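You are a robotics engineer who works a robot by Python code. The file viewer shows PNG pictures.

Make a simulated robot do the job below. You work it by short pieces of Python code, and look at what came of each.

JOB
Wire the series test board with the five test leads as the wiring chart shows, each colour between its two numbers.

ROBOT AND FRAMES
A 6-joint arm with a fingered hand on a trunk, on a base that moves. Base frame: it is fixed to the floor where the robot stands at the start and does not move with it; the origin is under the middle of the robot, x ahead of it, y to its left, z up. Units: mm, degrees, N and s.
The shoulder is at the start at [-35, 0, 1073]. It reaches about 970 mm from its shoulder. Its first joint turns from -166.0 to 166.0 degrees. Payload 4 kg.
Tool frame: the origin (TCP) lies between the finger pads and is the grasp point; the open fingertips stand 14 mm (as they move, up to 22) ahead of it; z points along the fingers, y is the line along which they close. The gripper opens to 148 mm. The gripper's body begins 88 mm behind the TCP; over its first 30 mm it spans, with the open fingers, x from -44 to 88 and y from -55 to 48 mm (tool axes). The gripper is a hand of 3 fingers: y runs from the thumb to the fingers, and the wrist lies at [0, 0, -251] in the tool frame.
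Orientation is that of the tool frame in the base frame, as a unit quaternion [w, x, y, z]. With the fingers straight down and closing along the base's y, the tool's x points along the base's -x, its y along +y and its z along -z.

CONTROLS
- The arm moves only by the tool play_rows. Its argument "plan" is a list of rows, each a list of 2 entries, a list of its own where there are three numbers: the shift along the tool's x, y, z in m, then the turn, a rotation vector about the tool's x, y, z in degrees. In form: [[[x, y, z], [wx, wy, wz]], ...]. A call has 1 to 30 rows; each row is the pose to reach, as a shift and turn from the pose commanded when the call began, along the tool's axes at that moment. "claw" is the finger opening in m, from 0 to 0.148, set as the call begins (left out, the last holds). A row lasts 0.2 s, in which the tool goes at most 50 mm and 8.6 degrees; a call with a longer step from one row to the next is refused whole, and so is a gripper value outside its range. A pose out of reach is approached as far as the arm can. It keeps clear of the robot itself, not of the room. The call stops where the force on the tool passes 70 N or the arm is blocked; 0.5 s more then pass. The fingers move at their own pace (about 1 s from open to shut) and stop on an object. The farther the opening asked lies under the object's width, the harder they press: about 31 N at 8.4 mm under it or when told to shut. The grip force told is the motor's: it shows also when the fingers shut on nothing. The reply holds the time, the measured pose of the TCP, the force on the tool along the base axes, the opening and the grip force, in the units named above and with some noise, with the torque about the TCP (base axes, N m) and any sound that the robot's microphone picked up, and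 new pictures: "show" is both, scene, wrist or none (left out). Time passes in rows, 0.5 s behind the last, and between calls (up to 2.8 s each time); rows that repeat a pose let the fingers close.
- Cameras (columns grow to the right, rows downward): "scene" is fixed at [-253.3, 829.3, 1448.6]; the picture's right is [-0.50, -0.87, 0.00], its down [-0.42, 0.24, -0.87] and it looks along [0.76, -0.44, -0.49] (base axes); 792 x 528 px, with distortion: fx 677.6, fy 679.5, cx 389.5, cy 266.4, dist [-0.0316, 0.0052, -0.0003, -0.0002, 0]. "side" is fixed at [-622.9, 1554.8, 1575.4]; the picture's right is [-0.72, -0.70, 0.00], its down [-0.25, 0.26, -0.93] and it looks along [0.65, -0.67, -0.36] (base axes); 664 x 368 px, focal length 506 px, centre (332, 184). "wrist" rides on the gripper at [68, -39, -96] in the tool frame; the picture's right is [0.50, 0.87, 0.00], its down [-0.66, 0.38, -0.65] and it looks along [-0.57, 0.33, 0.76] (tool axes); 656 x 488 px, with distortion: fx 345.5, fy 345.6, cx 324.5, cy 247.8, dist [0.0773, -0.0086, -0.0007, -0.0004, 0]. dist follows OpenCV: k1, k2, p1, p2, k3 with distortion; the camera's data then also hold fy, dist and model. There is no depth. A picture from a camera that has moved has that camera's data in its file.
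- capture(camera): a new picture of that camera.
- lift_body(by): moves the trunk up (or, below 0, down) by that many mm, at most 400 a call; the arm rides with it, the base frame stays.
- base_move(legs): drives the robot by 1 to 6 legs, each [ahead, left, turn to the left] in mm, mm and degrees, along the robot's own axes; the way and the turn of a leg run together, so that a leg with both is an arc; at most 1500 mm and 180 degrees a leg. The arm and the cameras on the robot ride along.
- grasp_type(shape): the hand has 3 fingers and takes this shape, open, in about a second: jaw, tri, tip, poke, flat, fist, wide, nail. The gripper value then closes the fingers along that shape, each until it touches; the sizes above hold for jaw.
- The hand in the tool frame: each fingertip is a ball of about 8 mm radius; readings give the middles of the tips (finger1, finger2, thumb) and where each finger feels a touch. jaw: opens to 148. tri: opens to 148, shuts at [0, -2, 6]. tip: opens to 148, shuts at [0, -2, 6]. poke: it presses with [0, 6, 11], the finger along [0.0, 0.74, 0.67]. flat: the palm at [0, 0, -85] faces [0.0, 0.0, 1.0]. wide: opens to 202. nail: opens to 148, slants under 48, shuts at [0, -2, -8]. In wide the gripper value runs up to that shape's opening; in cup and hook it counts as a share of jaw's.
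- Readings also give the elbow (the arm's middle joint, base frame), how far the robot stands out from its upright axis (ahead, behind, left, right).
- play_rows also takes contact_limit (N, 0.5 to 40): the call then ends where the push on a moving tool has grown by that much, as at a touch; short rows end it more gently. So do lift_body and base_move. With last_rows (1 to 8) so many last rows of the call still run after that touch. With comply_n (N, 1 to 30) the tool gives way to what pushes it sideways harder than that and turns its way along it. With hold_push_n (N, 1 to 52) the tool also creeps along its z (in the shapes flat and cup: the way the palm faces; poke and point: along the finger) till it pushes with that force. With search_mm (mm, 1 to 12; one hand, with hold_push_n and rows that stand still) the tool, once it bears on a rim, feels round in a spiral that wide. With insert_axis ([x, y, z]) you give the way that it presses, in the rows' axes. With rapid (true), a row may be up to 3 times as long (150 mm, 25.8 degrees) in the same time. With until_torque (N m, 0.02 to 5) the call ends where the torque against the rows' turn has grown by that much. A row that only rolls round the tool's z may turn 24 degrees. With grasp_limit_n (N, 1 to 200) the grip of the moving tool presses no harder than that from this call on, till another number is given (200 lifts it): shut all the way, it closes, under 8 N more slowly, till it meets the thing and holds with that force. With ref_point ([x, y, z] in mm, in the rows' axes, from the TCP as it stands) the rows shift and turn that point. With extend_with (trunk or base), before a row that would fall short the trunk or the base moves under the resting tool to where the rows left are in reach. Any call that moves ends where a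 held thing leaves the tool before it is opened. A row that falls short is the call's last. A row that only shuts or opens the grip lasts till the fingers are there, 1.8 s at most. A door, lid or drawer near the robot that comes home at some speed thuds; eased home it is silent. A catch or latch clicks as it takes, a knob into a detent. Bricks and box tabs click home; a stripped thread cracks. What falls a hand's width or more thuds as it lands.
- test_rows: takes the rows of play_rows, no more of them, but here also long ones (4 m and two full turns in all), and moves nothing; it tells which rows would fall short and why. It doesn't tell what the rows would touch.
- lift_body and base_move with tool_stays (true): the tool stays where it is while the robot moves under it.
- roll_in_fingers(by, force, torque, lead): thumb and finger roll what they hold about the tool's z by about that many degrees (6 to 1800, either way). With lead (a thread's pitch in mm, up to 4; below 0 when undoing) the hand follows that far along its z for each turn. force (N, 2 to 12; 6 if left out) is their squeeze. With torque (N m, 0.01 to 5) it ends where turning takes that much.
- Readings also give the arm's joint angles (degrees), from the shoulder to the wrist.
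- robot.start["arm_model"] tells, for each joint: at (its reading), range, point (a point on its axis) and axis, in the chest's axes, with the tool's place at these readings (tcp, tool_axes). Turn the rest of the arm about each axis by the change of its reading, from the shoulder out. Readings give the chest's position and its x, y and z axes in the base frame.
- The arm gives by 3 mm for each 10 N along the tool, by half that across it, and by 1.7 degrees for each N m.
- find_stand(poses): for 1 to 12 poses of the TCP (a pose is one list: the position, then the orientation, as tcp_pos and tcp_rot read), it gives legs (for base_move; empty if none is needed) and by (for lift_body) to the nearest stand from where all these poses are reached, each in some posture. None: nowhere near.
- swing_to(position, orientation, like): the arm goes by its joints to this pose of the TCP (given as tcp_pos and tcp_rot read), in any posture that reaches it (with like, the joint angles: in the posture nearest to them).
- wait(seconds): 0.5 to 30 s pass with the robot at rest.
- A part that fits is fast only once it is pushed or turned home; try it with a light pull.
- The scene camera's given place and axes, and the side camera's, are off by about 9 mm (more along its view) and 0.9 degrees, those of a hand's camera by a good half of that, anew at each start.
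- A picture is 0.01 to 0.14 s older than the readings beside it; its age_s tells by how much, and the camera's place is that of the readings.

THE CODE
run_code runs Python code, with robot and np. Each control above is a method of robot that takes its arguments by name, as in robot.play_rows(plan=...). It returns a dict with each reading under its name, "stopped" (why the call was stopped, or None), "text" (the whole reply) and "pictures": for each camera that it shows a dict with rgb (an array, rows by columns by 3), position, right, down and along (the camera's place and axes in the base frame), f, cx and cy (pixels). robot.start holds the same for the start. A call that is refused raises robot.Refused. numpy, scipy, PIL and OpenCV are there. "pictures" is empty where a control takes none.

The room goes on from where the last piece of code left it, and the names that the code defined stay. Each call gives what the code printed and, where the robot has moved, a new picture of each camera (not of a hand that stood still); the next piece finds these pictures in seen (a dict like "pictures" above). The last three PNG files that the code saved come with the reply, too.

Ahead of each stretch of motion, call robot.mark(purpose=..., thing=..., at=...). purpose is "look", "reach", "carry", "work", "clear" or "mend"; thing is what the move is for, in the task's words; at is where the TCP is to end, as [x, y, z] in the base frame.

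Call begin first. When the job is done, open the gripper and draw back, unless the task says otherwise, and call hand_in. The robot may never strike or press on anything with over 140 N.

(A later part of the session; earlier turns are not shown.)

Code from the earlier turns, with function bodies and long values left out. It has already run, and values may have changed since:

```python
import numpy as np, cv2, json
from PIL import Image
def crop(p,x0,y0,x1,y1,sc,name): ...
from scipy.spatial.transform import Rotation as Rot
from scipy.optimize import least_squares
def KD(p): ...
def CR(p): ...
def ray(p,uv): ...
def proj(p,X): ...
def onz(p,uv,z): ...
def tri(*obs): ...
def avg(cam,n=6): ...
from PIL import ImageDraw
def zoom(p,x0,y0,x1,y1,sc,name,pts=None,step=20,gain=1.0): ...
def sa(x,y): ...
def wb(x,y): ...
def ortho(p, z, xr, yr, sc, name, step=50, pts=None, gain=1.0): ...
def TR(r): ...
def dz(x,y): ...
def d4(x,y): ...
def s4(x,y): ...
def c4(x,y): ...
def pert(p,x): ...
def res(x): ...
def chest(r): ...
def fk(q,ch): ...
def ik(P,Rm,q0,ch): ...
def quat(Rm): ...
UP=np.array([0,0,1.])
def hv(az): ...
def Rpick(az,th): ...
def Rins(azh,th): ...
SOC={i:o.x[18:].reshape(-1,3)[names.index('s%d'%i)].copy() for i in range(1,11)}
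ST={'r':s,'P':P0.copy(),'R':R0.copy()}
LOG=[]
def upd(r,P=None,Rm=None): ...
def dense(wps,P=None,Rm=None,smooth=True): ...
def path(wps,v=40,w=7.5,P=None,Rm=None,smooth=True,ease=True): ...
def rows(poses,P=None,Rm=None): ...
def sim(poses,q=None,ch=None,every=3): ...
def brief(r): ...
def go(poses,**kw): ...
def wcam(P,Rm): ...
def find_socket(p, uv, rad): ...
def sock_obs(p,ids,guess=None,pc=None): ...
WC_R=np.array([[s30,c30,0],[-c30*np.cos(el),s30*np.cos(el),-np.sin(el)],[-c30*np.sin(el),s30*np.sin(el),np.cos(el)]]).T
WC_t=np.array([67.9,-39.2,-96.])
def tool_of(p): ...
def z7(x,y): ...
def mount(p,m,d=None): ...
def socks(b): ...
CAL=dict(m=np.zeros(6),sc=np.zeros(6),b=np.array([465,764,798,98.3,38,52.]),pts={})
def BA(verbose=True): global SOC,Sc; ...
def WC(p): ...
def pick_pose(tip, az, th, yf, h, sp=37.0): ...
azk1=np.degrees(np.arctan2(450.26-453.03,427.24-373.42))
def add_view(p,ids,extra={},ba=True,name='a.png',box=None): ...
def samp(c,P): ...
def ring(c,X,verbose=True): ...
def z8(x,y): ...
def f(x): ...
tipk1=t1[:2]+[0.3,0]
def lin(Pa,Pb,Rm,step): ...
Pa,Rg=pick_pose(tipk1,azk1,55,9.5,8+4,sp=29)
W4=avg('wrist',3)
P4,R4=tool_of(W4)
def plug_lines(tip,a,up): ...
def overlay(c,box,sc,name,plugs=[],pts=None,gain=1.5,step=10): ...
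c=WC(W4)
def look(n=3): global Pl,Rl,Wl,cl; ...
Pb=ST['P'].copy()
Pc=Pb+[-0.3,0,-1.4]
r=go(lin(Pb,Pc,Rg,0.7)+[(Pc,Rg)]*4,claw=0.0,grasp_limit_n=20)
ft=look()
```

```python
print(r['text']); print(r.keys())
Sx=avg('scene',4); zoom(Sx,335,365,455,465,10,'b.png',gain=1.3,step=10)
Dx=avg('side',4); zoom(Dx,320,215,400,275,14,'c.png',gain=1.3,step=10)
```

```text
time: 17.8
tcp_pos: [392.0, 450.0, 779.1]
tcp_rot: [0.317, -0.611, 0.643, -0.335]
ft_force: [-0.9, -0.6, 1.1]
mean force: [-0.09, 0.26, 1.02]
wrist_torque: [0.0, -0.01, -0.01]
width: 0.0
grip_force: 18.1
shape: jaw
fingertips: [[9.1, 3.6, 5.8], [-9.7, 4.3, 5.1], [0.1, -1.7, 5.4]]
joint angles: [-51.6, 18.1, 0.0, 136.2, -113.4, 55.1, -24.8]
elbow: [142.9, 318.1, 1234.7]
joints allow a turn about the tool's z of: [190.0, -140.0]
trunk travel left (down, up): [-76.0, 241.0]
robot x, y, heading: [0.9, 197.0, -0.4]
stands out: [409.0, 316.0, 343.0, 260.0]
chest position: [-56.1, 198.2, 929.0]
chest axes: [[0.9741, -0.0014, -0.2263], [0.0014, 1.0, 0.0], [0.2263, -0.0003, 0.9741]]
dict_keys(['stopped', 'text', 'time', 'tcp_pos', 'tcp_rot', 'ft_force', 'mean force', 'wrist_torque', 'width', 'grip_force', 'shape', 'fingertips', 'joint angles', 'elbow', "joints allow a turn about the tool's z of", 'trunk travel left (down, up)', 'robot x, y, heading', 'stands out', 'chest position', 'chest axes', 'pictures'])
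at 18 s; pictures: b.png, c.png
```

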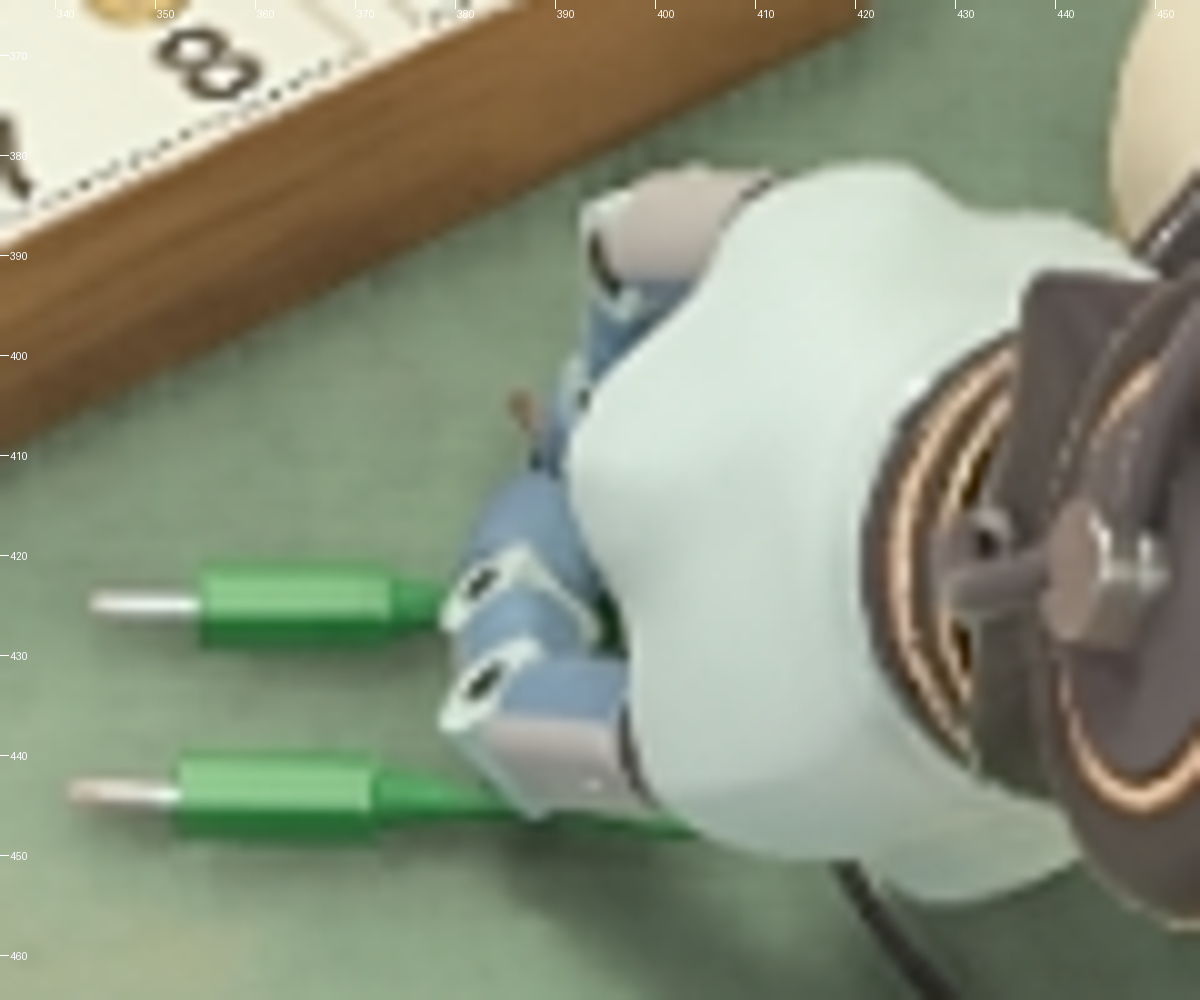

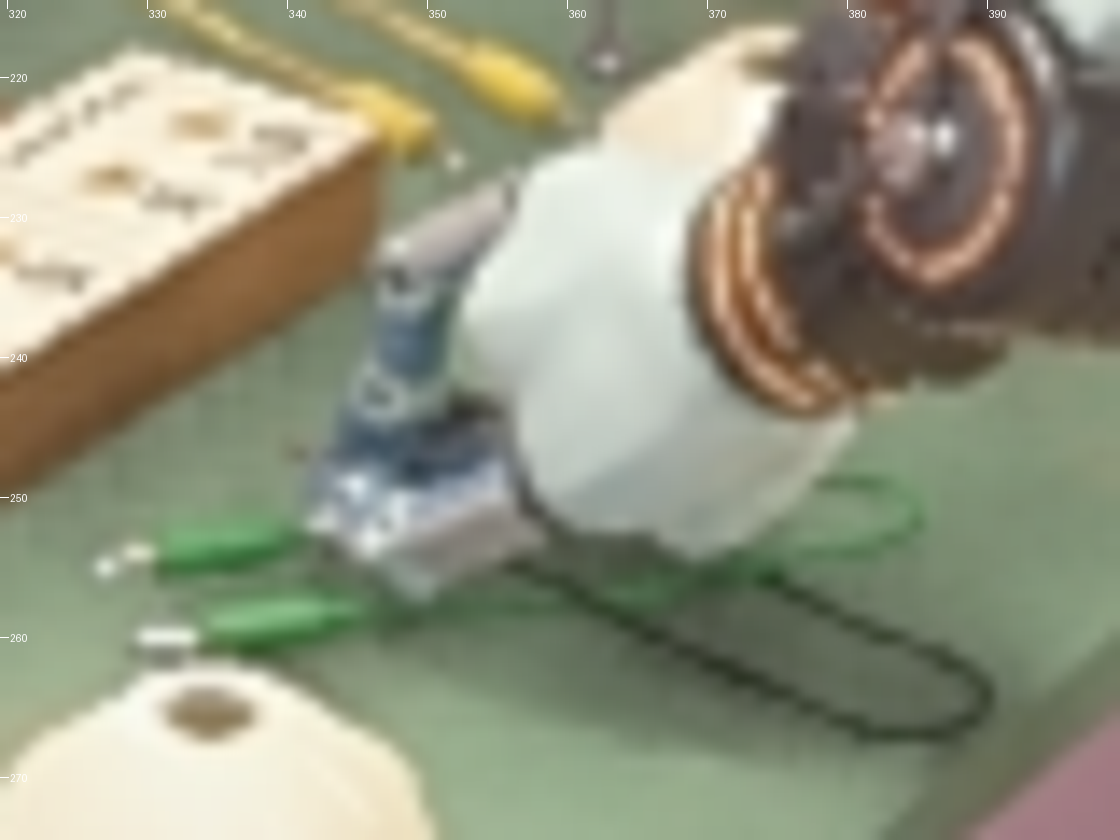

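```python
Pd=Pc+[0,0,20]
robot.mark(purpose='carry',thing='black test lead, first plug',at=Pd.tolist())
r=go(lin(Pc,Pd,Rg,5))
ft=look()
overlay(cl,(220,110,440,320),6,'a.png',[(np.r_[tipk1,766.1],hv(azk1),UP)],pts=ft)
```

```text
stopped None | time 19.0 | tcp_pos [392.2, 450.4, 799.0] | tcp_rot [0.318, -0.611, 0.643, -0.335] | ft_force [0.4, 0.6, 0.0] | wrist_torque [0.02, 0.01, 0.02] | width 0.0 | grip_force 19.8 | fingertips [[8.9, 5.6, 5.7], [-9.7, 4.3, 5.1], [-0.3, -1.0, 3.5]] | joint angles [-52.4, 14.9, 0.0, 136.2, -110.5, 54.2, -28.6] | joints allow a turn about the tool's z of [200.0, -140.0] | trunk travel left (down, up) [-76.0, 241.0] | robot x, y, heading [0.9, 197.0, -0.4] | chest position [-56.1, 198.2, 929.0]
tool [391.1  451.64 798.48] cmd [392.36 451.63 798.53] tips [[392.1, 442.7, 790.6], [393.3, 461.2, 792.0], [394.6, 451.8, 797.3]]
at 19 s; pictures: scene, wrist, side, a.png
```

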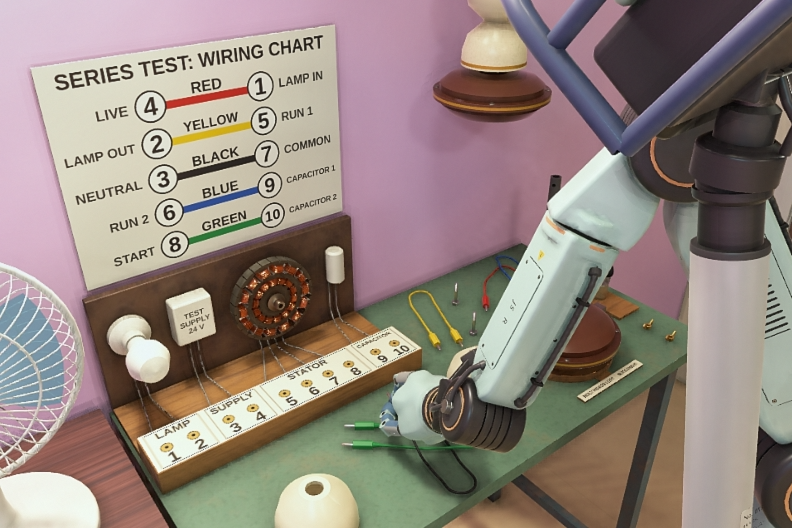

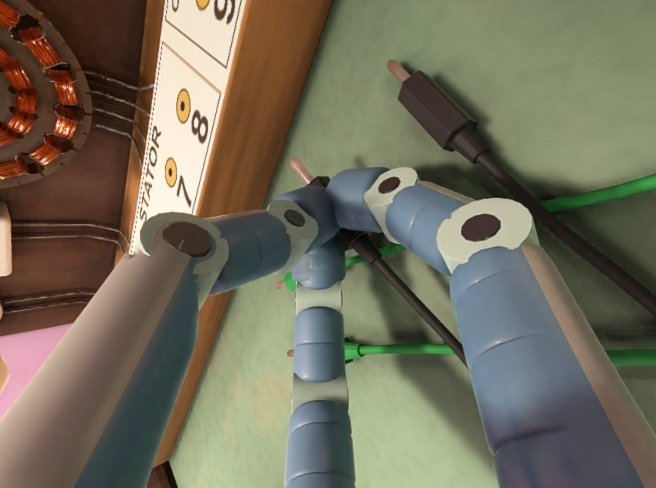

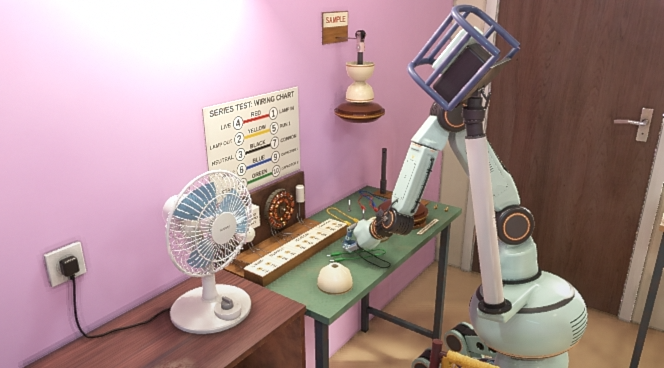

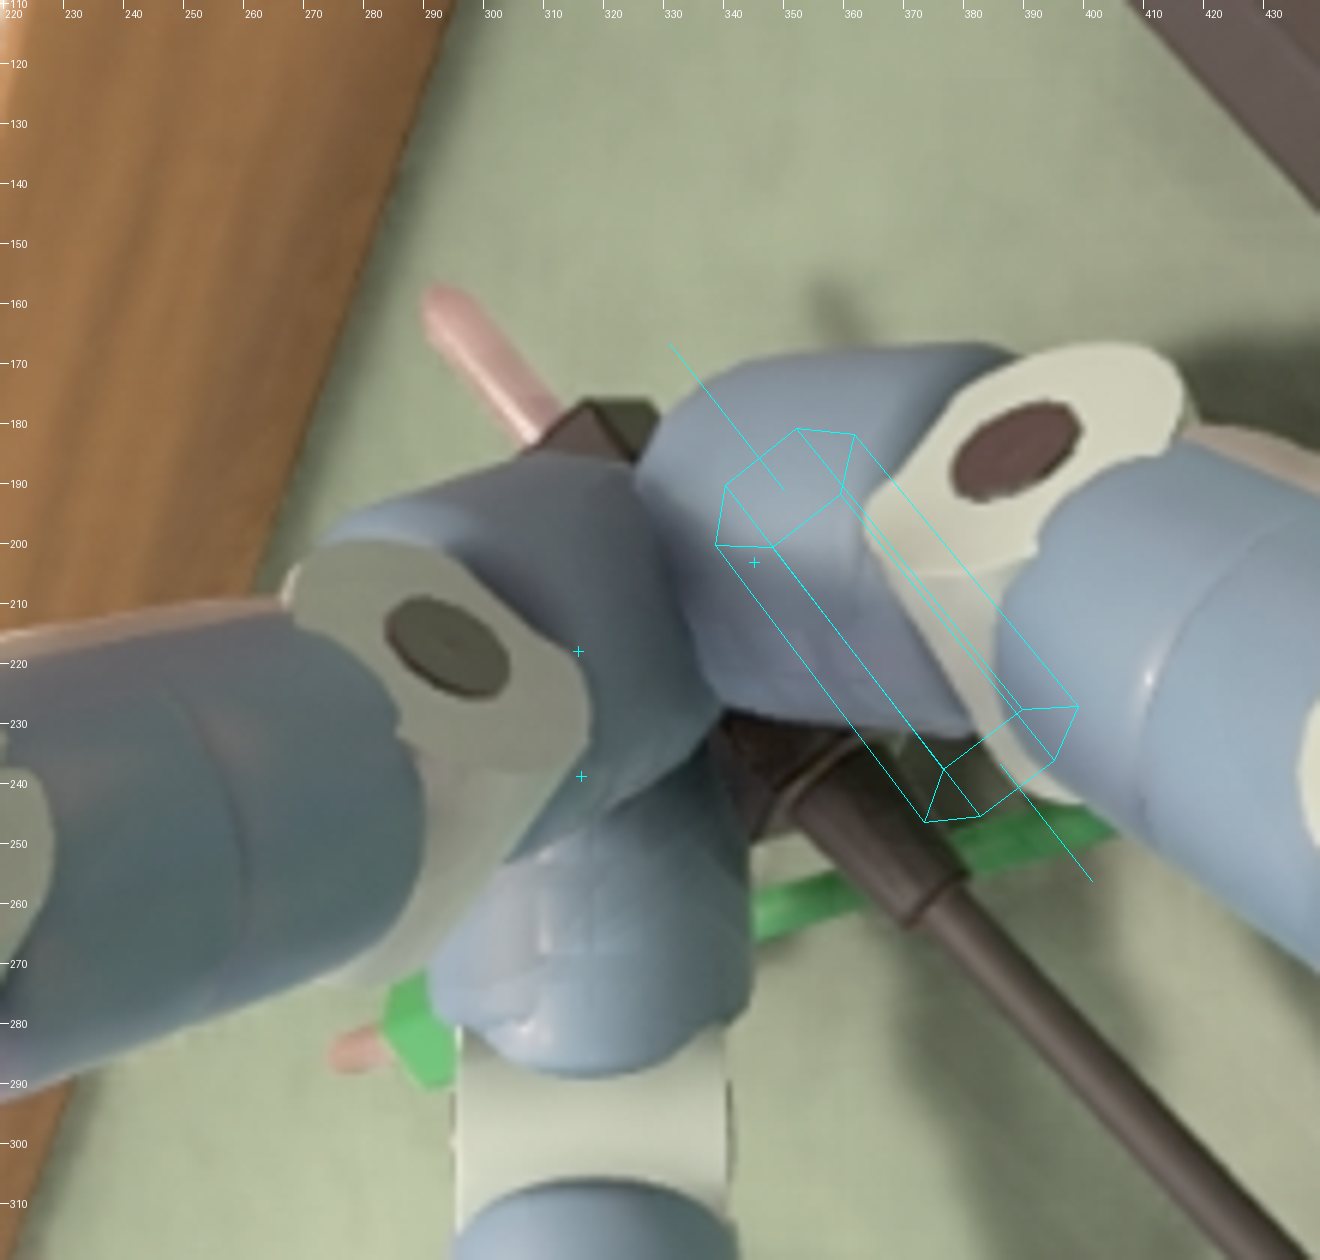

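```python
def toolcam(p):
    q=dict(p); m=CAL['m']; q['position']=WC_t+m[:3]; q['right'],q['down'],q['along']=(Rot.from_rotvec(np.radians(m[3:6])).as_matrix()@WC_R).T; return q
def plug_frame(x):
    # x: point 36 mm behind the tip (tool frame), tilt theta, yaw, roll
    th=np.radians(x[3]); a=np.array([0,-np.cos(th),np.sin(th)]); up=np.array([0,-np.sin(th),-np.cos(th)])
    Ry=Rot.from_rotvec(np.radians(x[4])*up); a=Ry.apply(a); up=Rot.from_rotvec(np.radians(x[5])*a).apply(up)
    return x[:3]+36*a,a,up
def keypts(tip,a,up):
    l=np.cross(up,a); V=lambda s_,an:tip-a*s_+6.33*(np.cos(np.radians(an))*up+np.sin(np.radians(an))*l)
    return dict(T=tip-1.8*a,F0=V(16.4,0),F1=V(16.4,-60),F2=V(16.4,-120),Fm=V(16.4,60),B0=V(43.55,0),B1=V(43.55,-60),B2=V(43.55,-120),Bm=V(43.55,60),E=tip-53.8*a,Q=tip-12*a)
def fit_hand(p,pts,x0=None,extra=None,sx=.7):
    c=toolcam(p); x0=np.array([-.3,9,9,55,0,0.]) if x0 is None else x0
    def f(x):
        K=keypts(*plug_frame(x)); r=[]
        for k,uv in pts.items(): r+=list((proj(c,K[k])-uv)/.6)
        r+=[(x[0]+.3)/sx,x[4]/3,x[5]/8]
        if extra: r+=extra(K)
        return np.array(r)
    o=least_squares(f,x0); sd=np.sqrt(np.diag(np.linalg.inv(o.jac.T@o.jac)))
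    tip,a,up=plug_frame(o.x); print('x',o.x,'sd',sd,'tip',tip,'res',o.fun.round(1)); return o.x
def Z(box,sc): return lambda x,y: np.array([box[0]+x/sc-.5,box[1]+y/sc-.5])
bx=(270,140,400,280); zoom(Wl,*bx,10,'a.png',gain=1.7,step=10)
z=Z((220,110),6)
xh=fit_hand(Wl,dict(T=z(443,306),F0=z(587,401),F1=z(654,402),E=z(939,899)))
overlay(toolcam(Wl),bx,10,'b.png',[plug_frame(xh)],gain=1.7)
```

```text
x [-0.48 12.07  9.18 44.18 -3.04 56.47] sd [0.5  0.42 0.86 1.15 0.73 2.43] tip [  1.43 -13.71  34.23] res [ 1.5  0.2 -0.5  1.1 -1.4 -1.7  0.5  0.3 -0.3 -1.   7.1]
at 19 s; pictures: a.png, b.png
```

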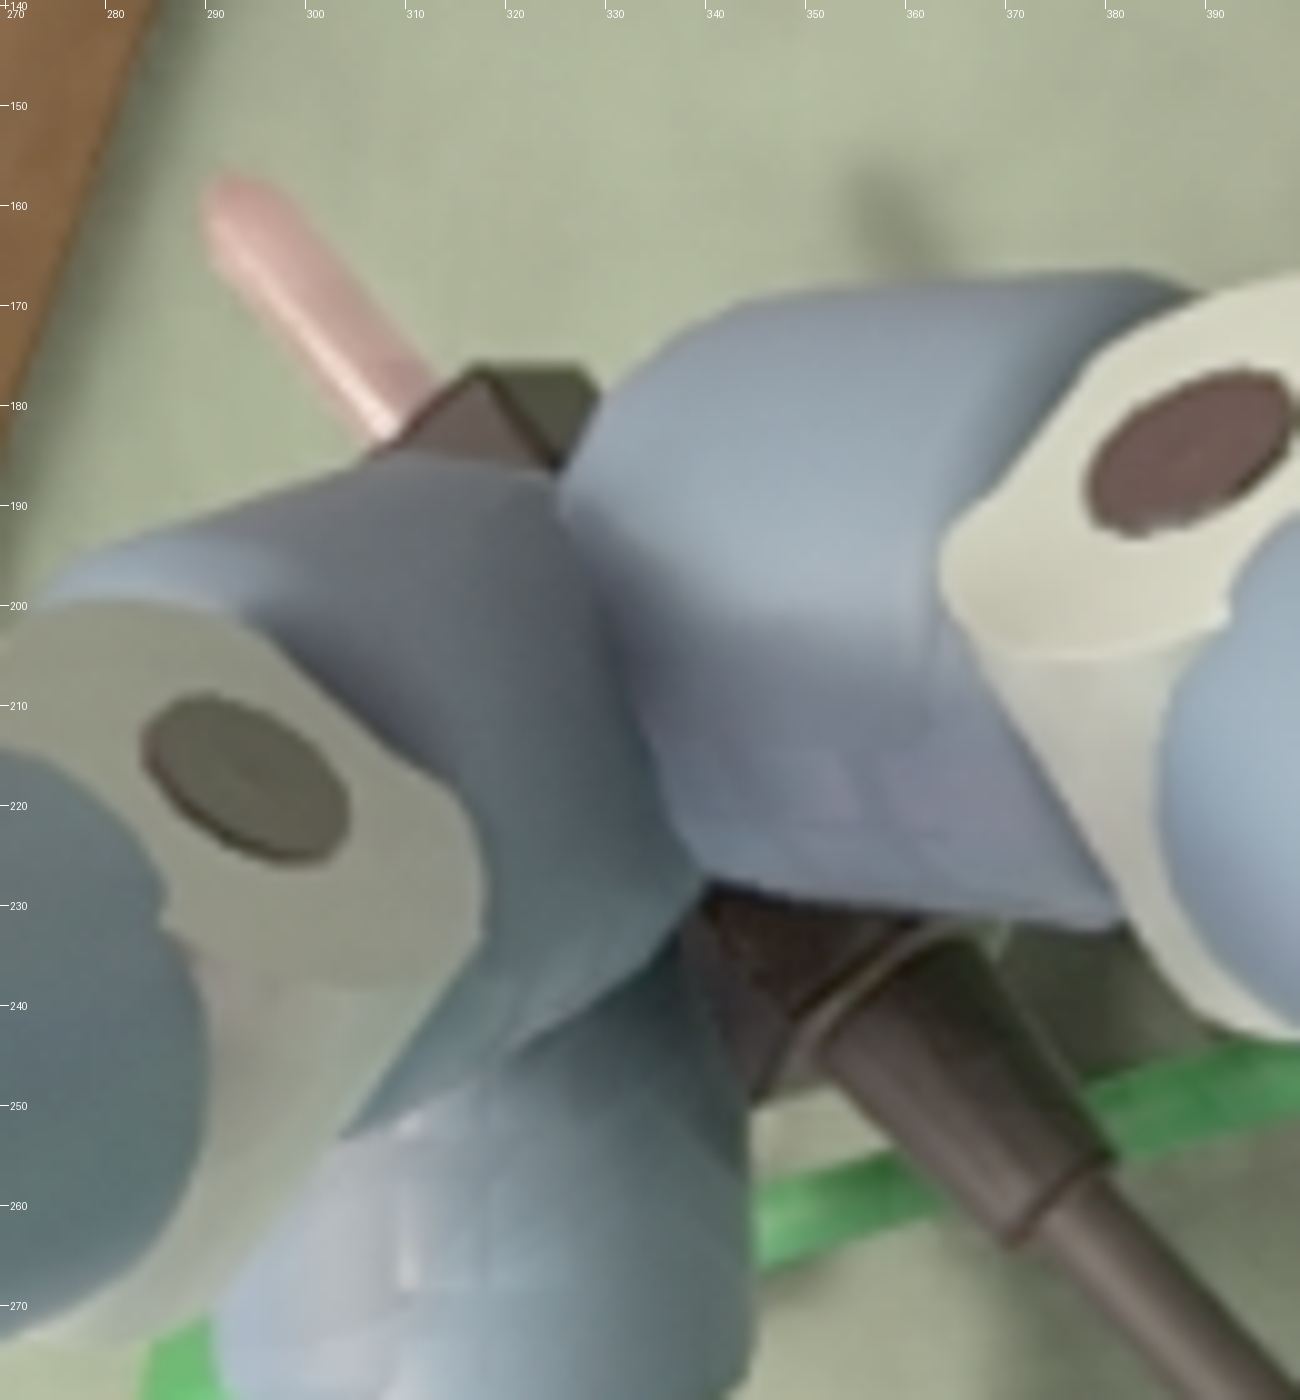

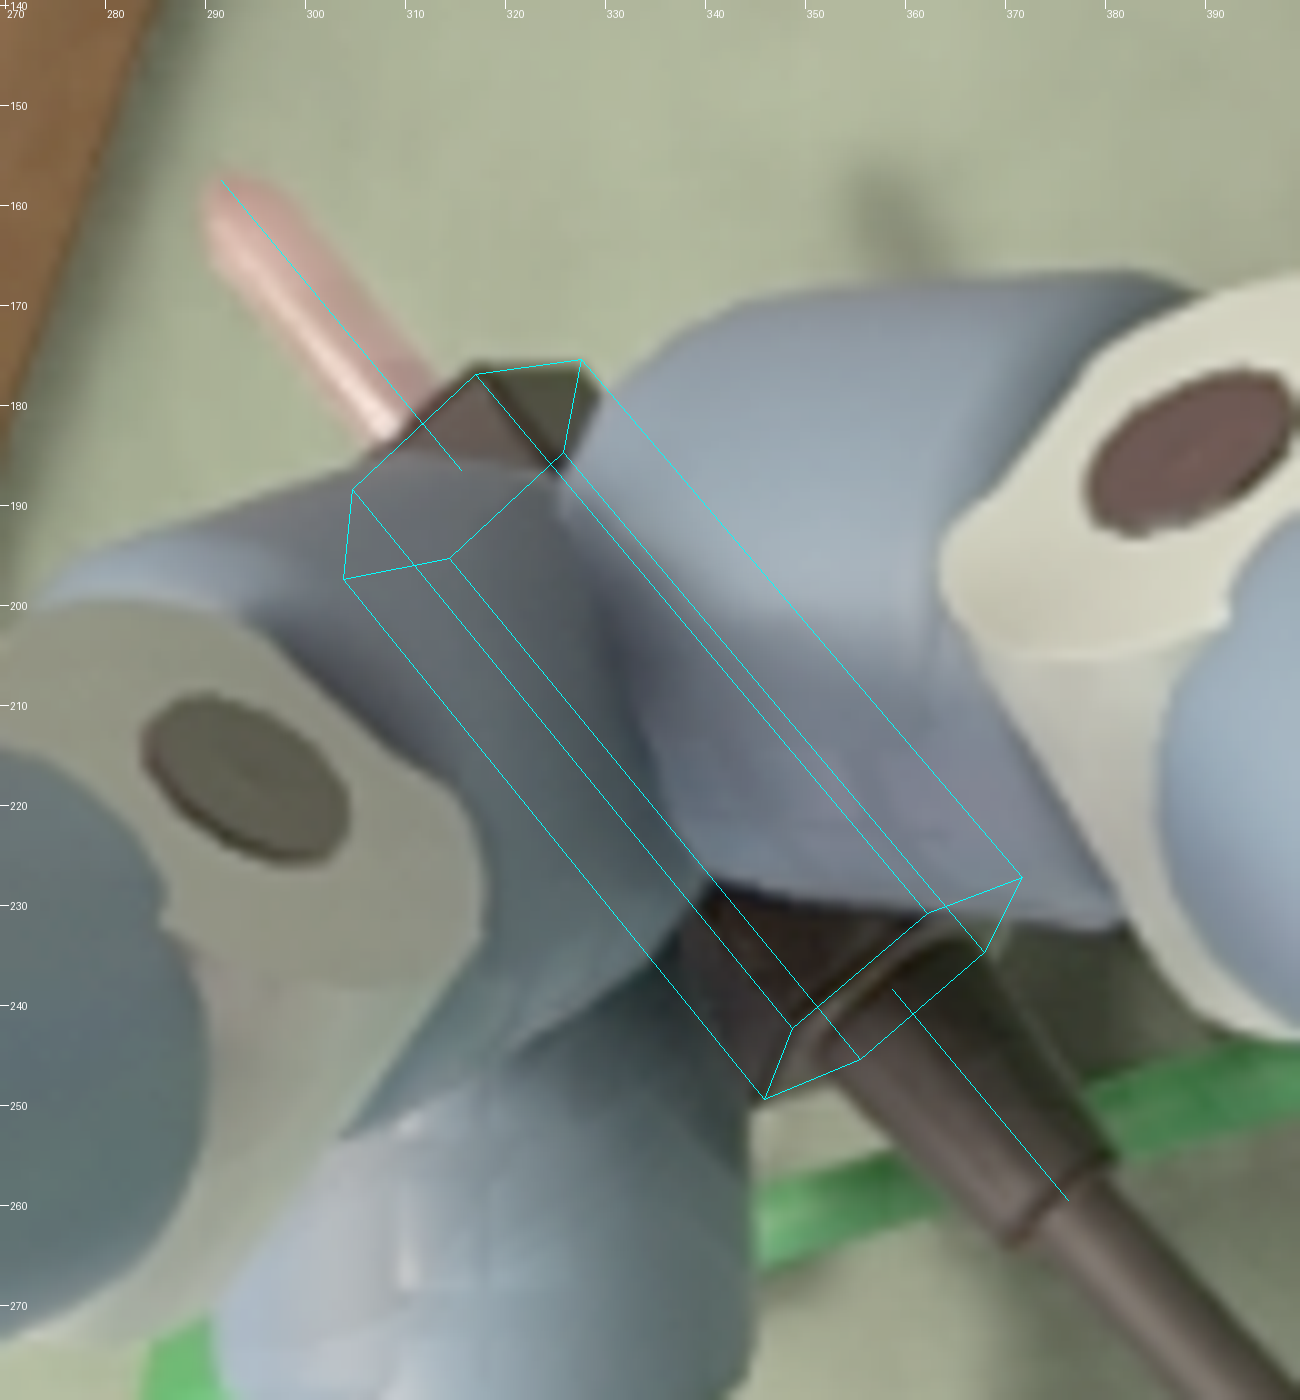

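```python
z10=Z(bx,10)
xh=fit_hand(Wl,dict(T=z10(243,215),F1=z10(478,366),F2=z10(587,368),E=z10(1064,1203),B0=z10(790,1018),Bm=z10(757,1110)))
overlay(toolcam(Wl),bx,10,'b.png',[plug_frame(xh)],gain=1.7)
def tip_rel(xh,ft):
    tip,a,up=plug_frame(xh); l=np.cross(up,a)
    for t in ft: d=np.array(t)-tip; print('behind tip %.1f lat %.1f up %.1f dist %.1f'%(-d@a,d@l,d@up,np.hypot(d@l,d@up)))
tip_rel(xh,np.mean([LOG[-1]['fingertips'],LOG[-2]['fingertips']],0))
# the earlier picture, closed, plug still on the bench
z=Z((220,140),6)
x1=fit_hand(Wl,dict(T=z(482,142),F1=z(597,217),E=z(917,722)))
tip_rel(x1,LOG[-2]['fingertips'])
```

```text
x [ 0.17 11.36  7.78 45.73 -2.12  1.3 ] sd [0.48 0.35 0.79 0.84 0.6  1.75] tip [  1.5  -13.75  33.54] res [ 0.4  0.3  0.3  0.4 -0.8 -0.3  0.1  0.5  0.3  0.4 -0.4 -1.2  0.7 -0.7  0.2]
behind tip 32.4 lat -8.6 up 6.5 dist 10.7
behind tip 33.4 lat 10.1 up 6.7 dist 12.1
behind tip 29.5 lat 0.8 up 11.4 dist 11.4
x [ 0.12 10.95  7.93 53.04 -0.51  0.4 ] sd [0.57 0.47 0.97 0.95 0.66 2.75] tip [  0.45 -10.69  36.69] res [-0.1 -0.3  0.2  0.7 -0.2 -0.3  0.6 -0.2  0.1]
behind tip 33.2 lat -8.9 up 7.2 dist 11.5
behind tip 34.3 lat 9.9 up 6.9 dist 12.1
behind tip 30.4 lat 0.2 up 11.6 dist 11.6
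at 19 s; pictures: b.png
```

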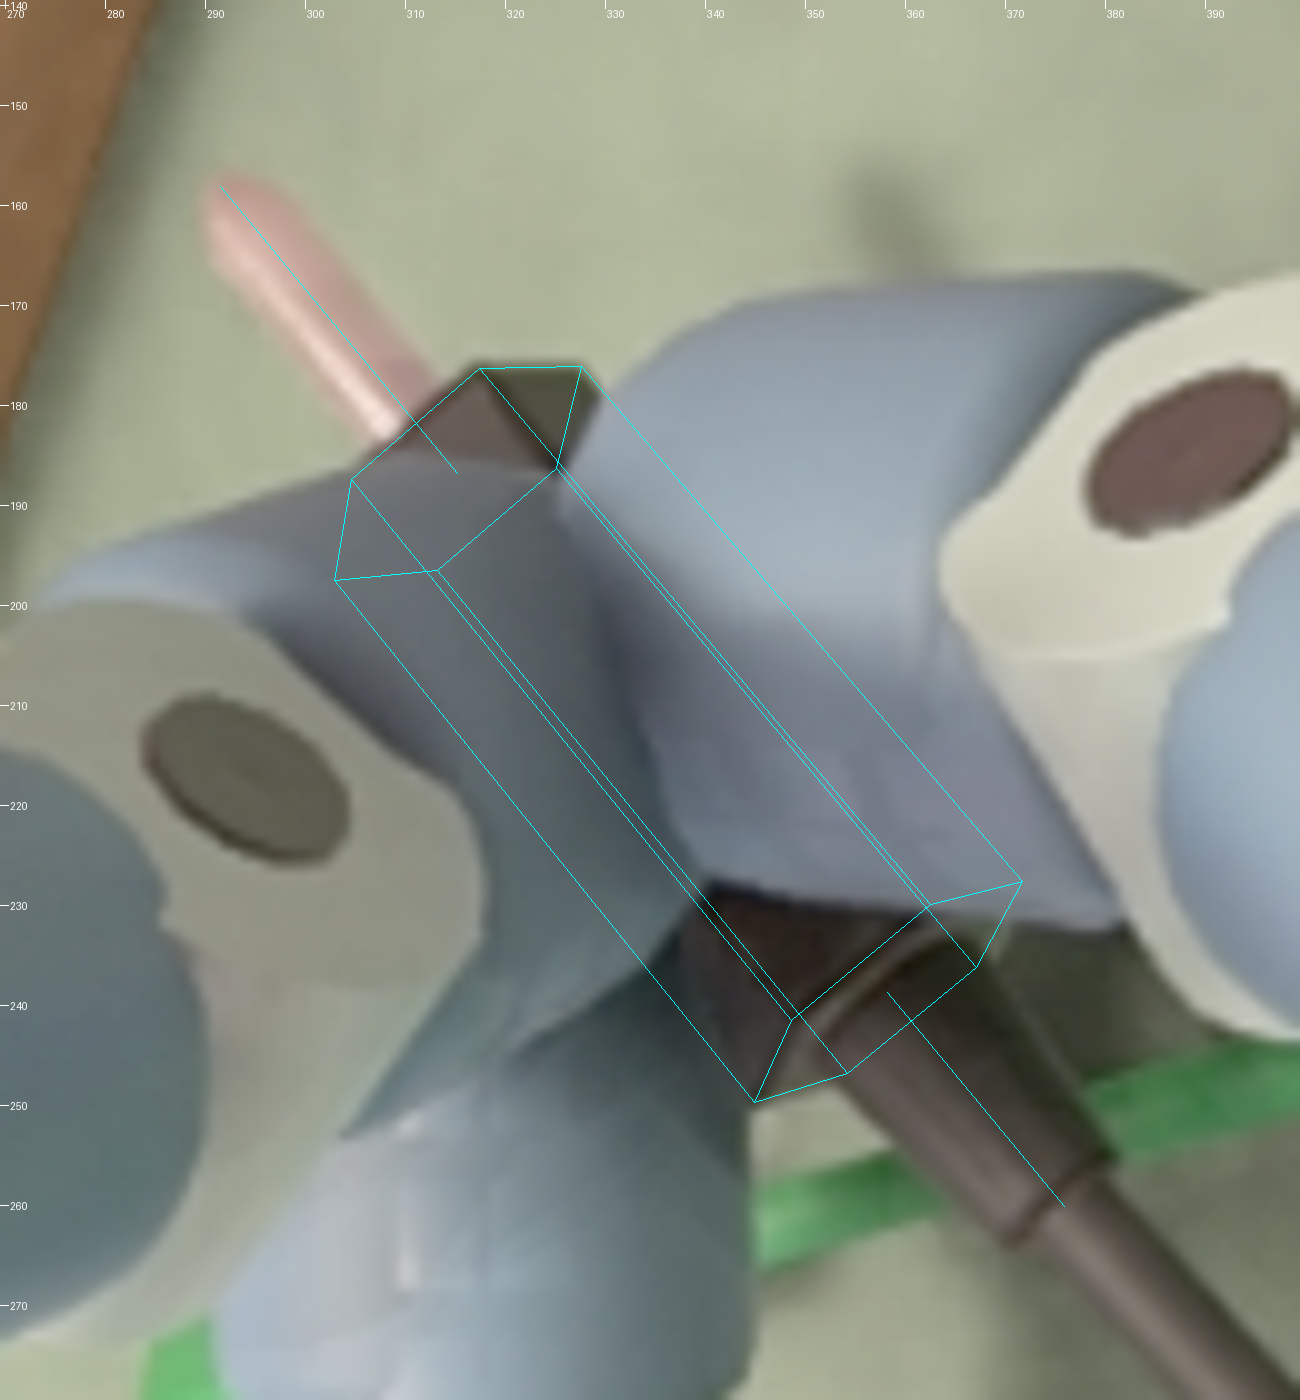

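```python
def Rgen(azz,tilt,azt):
    return Rot.from_rotvec(-np.radians(tilt)*hv(azz+90)).as_matrix()@Rpick(azt,0)
assert np.allclose(Rgen(10,40,10),Rpick(10,40)) and np.allclose(Rgen(8,35,188),Rins(188,55))
def ins_pose(xh,X,azh):
    tip,a,up=plug_frame(np.r_[xh[:5],0]); A=np.array([a,up,np.cross(a,up)]).T; h=hv(azh); B=np.array([-UP,h,np.cross(-UP,h)]).T
    Rm=B@A.T; return np.array(X)-Rm@tip,Rm
Ph,Rh=ins_pose(xh,SOC[7]+[0,0,14],188); print(Ph)
wps=[([405,460,842],Rgen(-3,32,-15)),([440,480,858],Rgen(0,20,-75)),([480,503,862],Rgen(5,26,-140)),(Ph,Rh)]
ps=path(wps,v=25,w=7.5); out=sim(ps,every=2); print(len(ps))
print(robot.test_rows(plan=rows(ps[:30]))['text'])
```

```text
[485.81 509.79 847.96]
0 [394. 452. 803.] [ -52.   13.  135. -107.   51.  -32.] dq3 el [ 128.  295. 1251.] wr [194. 464. 954.] 
2 [400. 456. 824.] [-49.   8. 128. -86.  40. -51.] dq13 el [ 112.  264. 1266.] wr [ 233.  468. 1011.] 
4 [407. 461. 842.] [-46.   6. 120. -60.  38. -70.] dq10 el [ 109.  253. 1269.] wr [ 276.  470. 1055.] 
6 [416. 466. 847.] [-45.   7. 115. -51.  40. -66.] dq4 el [ 115.  257. 1266.] wr [ 297.  477. 1068.] 
8 [424. 471. 851.] [-43.   8. 111. -44.  41. -60.] dq4 el [ 121.  261. 1262.] wr [ 317.  481. 1077.] 
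10 [432. 475. 854.] [-42.  10. 107. -37.  43. -53.] dq3 el [ 127.  264. 1259.] wr [ 336.  482. 1086.] 
12 [440. 480. 857.] [-41.  10. 104. -32.  43. -44.] dq5 el [ 133.  266. 1256.] wr [ 352.  481. 1092.] 
14 [449. 485. 859.] [-40.  11. 103. -31.  42. -32.] dq7 el [ 136.  268. 1254.] wr [ 359.  480. 1093.] 
16 [458. 490. 860.] [-40.  12. 102. -32.  41. -17.] dq7 el [ 139.  270. 1252.] wr [ 363.  482. 1092.] 
18 [466. 495. 861.] [-40.  12. 102. -33.  40.  -2.] dq8 el [ 142.  273. 1250.] wr [ 366.  485. 1090.] 
20 [475. 500. 861.] [-40.  13. 101. -36.  39.  14.] dq8 el [ 145.  277. 1248.] wr [ 368.  490. 1088.] 
22 [481. 504. 859.] [-41.  13. 103. -43.  35.  35.] dq12 el [ 143.  277. 1248.] wr [ 359.  490. 1078.] 
24 [483. 507. 854.] [-42.  12. 109. -62.  30.  67.] dq17 el [ 139.  277. 1251.] wr [ 335.  487. 1055.] 
26 [485. 509. 849.] [-44.  13. 113. -82.  31.  98.] dq13 el [ 140.  282. 1249.] wr [ 315.  491. 1032.] 
27 [486. 510. 848.] [-44.  14. 113. -86.  32. 104.] dq6 el [ 141.  284. 1248.] wr [ 312.  492. 1027.] 
28
every row is in reach
fingertips at the last pose, as now bent (base frame): [[492.0, 519.0, 848.0], [495.0, 500.0, 847.0], [488.0, 509.0, 845.0]]
at 19 s; pictures: scene, wrist, side
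```

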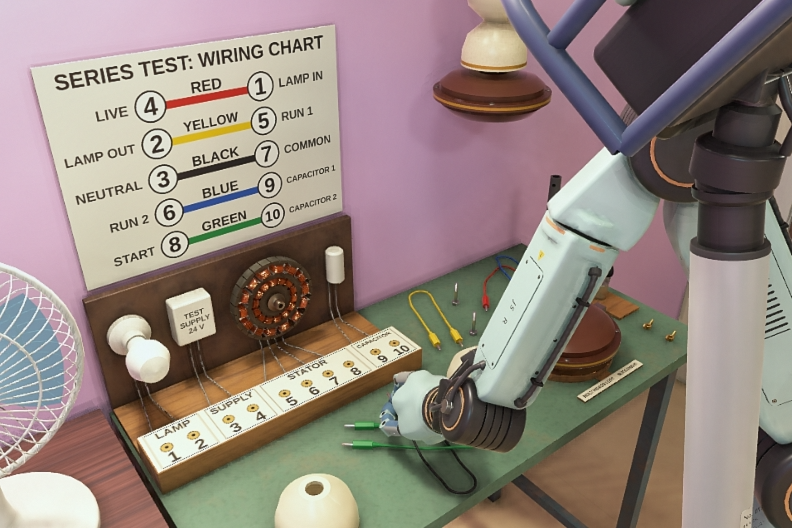

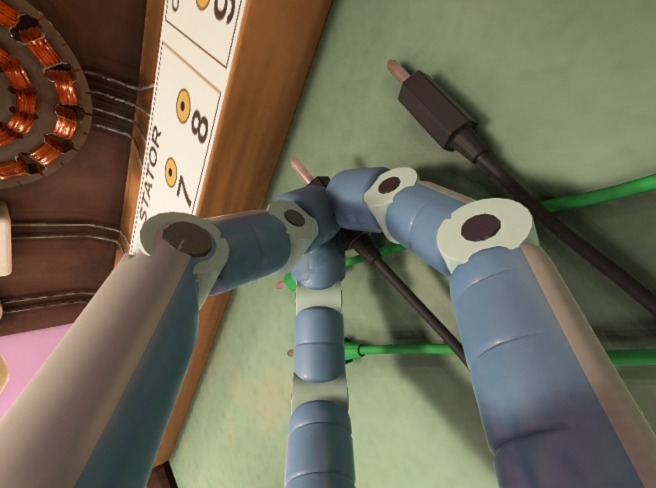

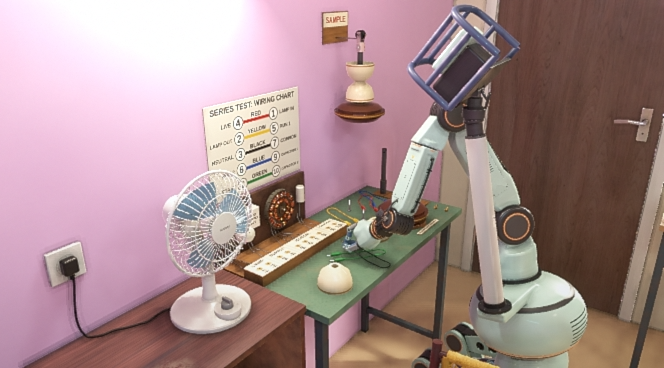

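```python
robot.mark(purpose='carry',thing='black test lead, plug to socket 7',at=Ph.tolist())
r=go(ps)
ft=look()
bx=(250,110,420,290); overlay(toolcam(Wl),bx,7,'a.png',[plug_frame(xh)],gain=1.5)
Sx=avg('scene',3); zoom(Sx,230,270,520,510,5,'b.png',gain=1.2)
```

```text
stopped None | time 25.1 | tcp_pos [487.0, 508.7, 849.2] | tcp_rot [0.257, 0.603, 0.704, 0.274] | ft_force [-0.4, 0.5, -0.3] | wrist_torque [0.0, -0.01, -0.01] | width 0.0 | grip_force 19.8 | fingertips [[8.9, 5.6, 5.7], [-9.7, 4.3, 5.1], [-0.3, -1.0, 3.5]] | joint angles [-43.7, 13.4, 0.0, 113.1, -85.4, 31.7, 103.5] | joints allow a turn about the tool's z of [70.0, -270.0] | trunk travel left (down, up) [-76.0, 241.0] | robot x, y, heading [0.9, 197.0, -0.4] | chest position [-56.0, 198.2, 929.0]
tool [485.4  511.37 848.76] cmd [485.81 509.79 847.96] tips [[492.0, 521.3, 848.3], [493.3, 502.7, 848.4], [487.2, 511.2, 845.6]]
at 25 s; pictures: scene, wrist, side, a.png, b.png
```

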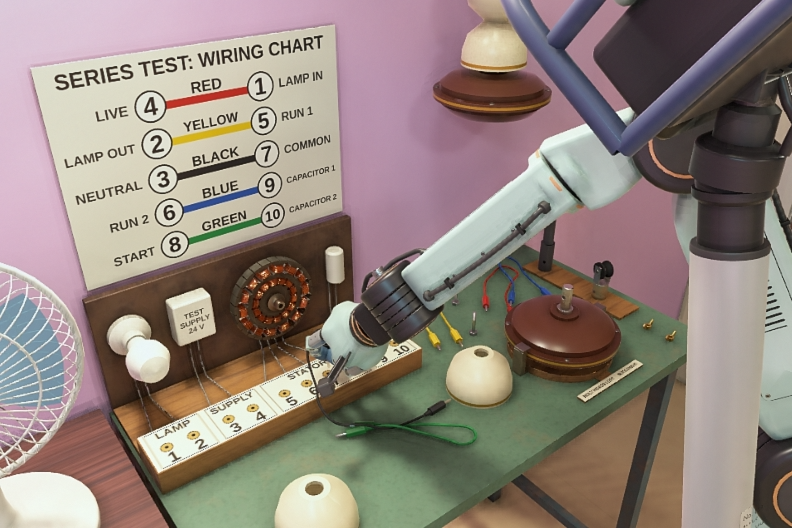

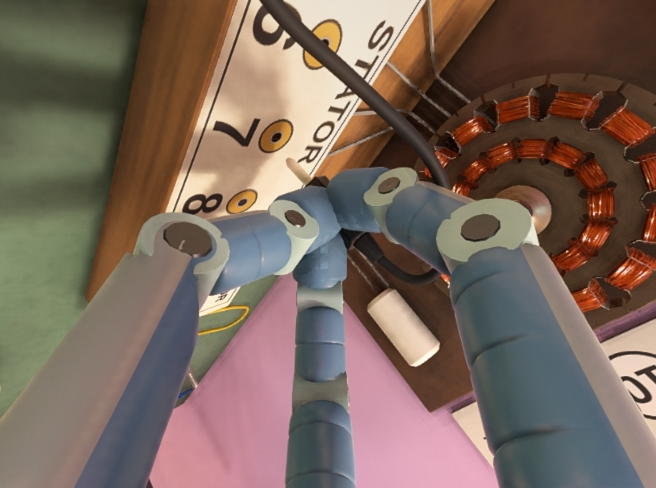

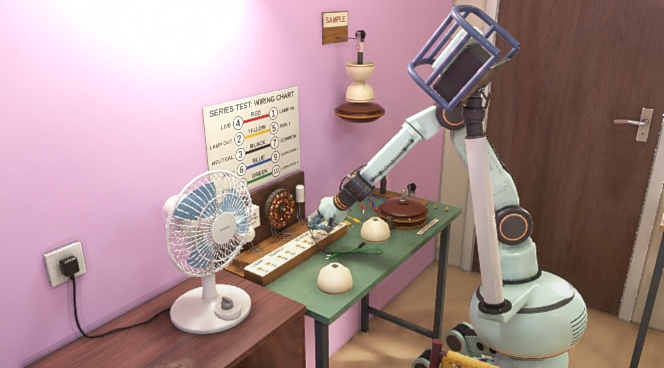

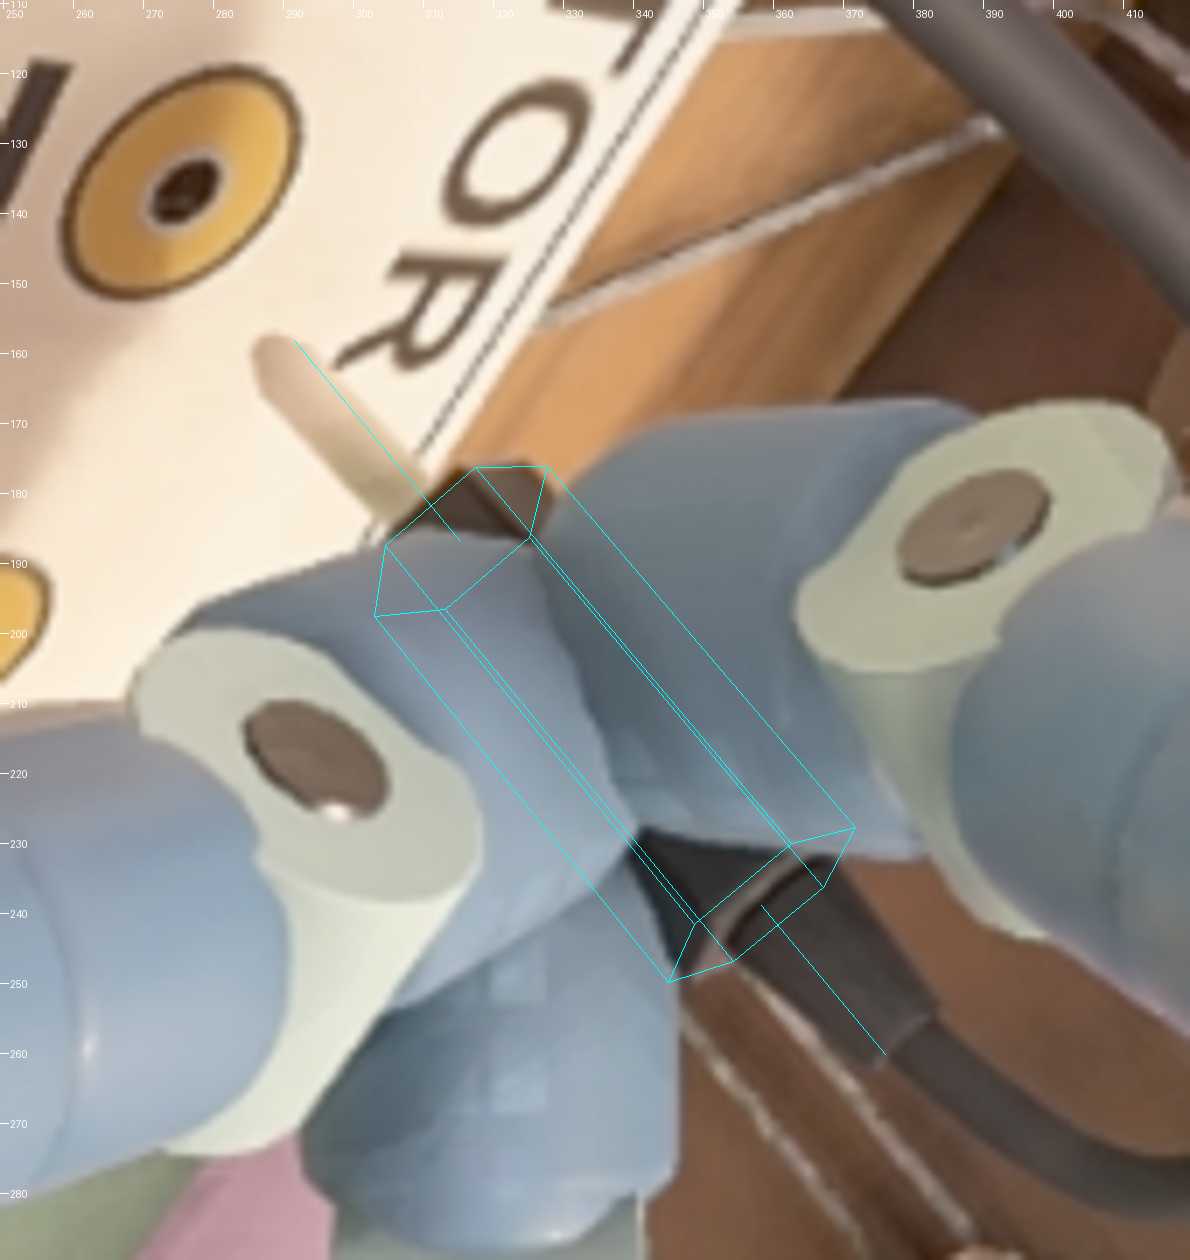

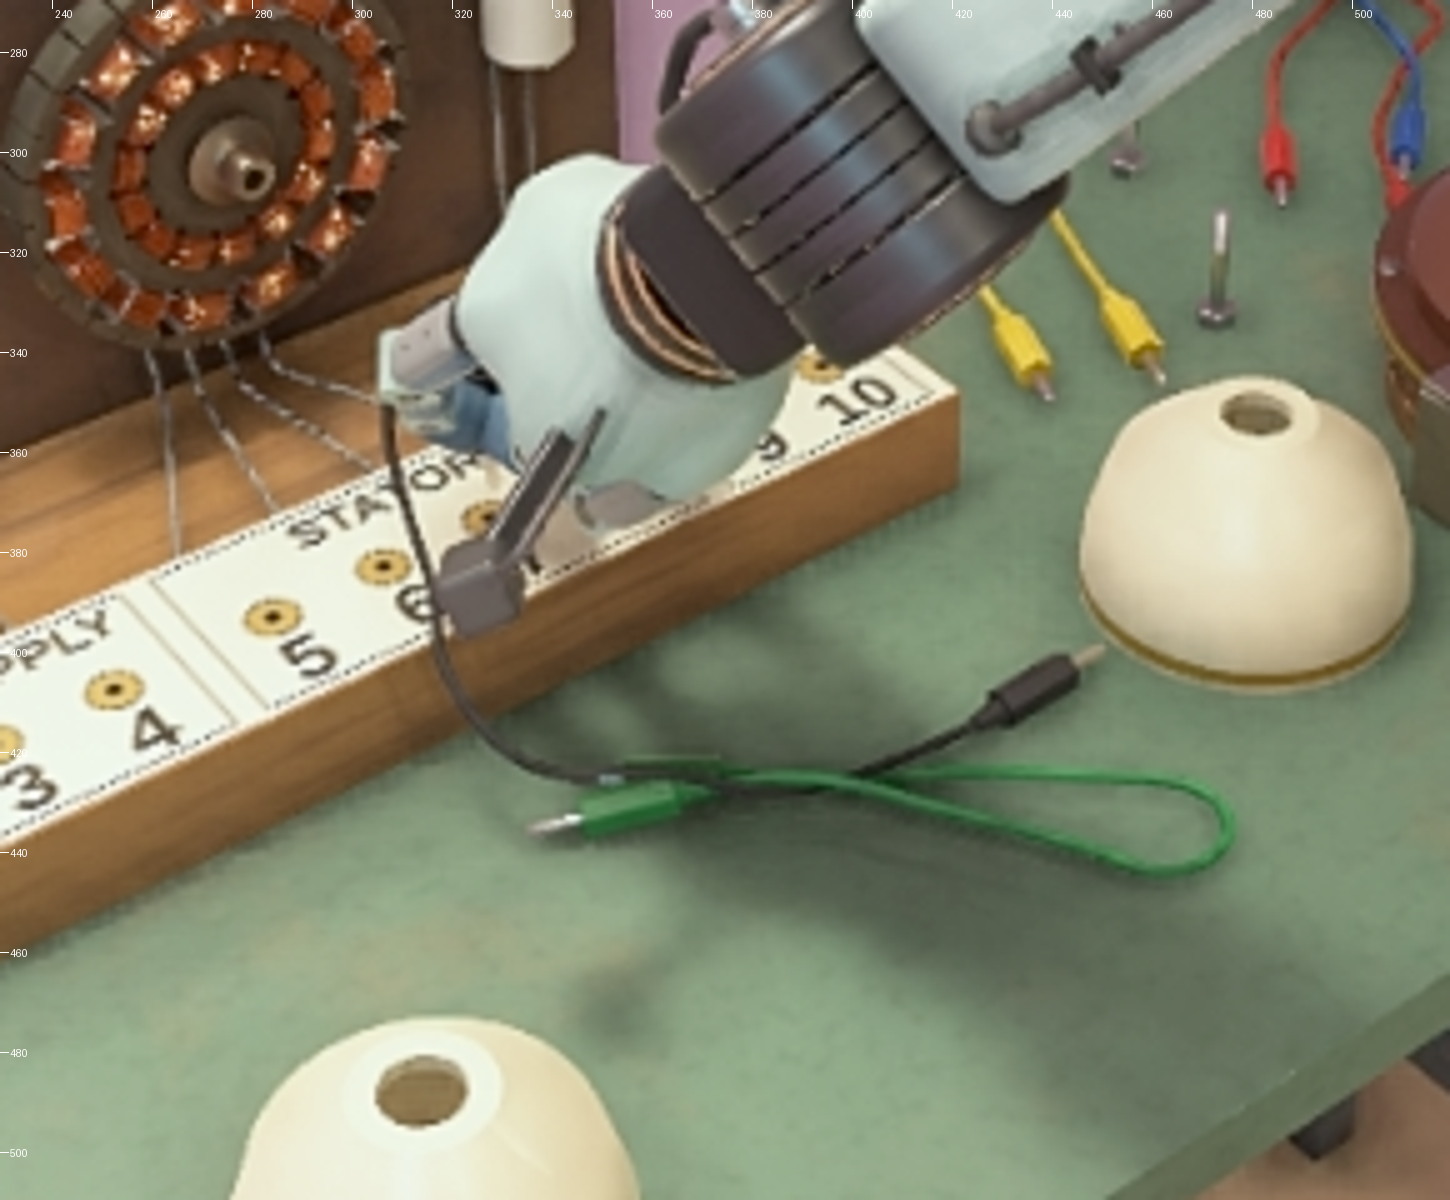

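```python
o_=add_view(Wl,[7,8,6])
cl=WC(Wl)
bx=(270,140,400,280); zoom(Wl,*bx,10,'a.png',gain=1.9,step=10)
```

```text
ring [502.11 513.03 800.31] d [2.9  1.11] r 8.62 inl 72
ring [507.53 474.88 800.31] d [2.85 0.47] r 8.59 inl 66
ring [496.7  551.11 800.31] d [2.96 1.68] r 8.60 inl 56
0 [-0.71  0.74  0.01 -0.01  0.01 -0.05] rms 0.37
1 [-0.96  0.52  0.01  0.03  0.04 -0.06] rms 0.18
2 [-0.01 -0.06  0.22 -0.02 -0.04  0.02] rms 0.18
3 [ 0.11  0.08 -0.02  0.03  0.   -0.04] rms 0.14
4 [ 0.02 -0.09 -0.21 -0.02 -0.    0.03] rms 0.07
scene rms 0.15
mount [-5.21  4.13 -0.21 -0.05  0.13  0.27] sd [0.6  0.56 1.09 0.1  0.11 0.13]
scene [-9.15  1.91 -2.5   0.21  0.01  0.5 ]
board [462.49 765.99 801.08  98.34  37.94  52.08] sd [1.21 1.14 0.85 0.16 0.17 0.26] odo [-0.79  0.6  -0.05]
{'k1': [427.0, 450.5, 767.0], 'k2': [428.5, 404.0, 766.8], 'ytip1': [503.9, 305.5, 766.8], 'ytip2': [494.4, 266.6, 766.7], 'rtip': [563.7, 164.7, 766.7], 'tablecorner': [746.1, -68.3, 764.5], 'bolt1': [617.1, 196.3, 764.1], 'bolt2': [522.0, 224.5, 762.3], 'shaft': [412.2, 124.2, 885.5], 'dome': [400.7, 300.0, 825.6], 'platecorner': [484.9, 353.7, 800.1], 'platec2': [561.9, 365.5, 800.6], 'rodtop': [630.3, -31.1, 967.5], 'g1': [422.2, 524.7, 766.6], 'g2': [387.1, 545.2, 766.7]}
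at 25 s; pictures: a.png
```

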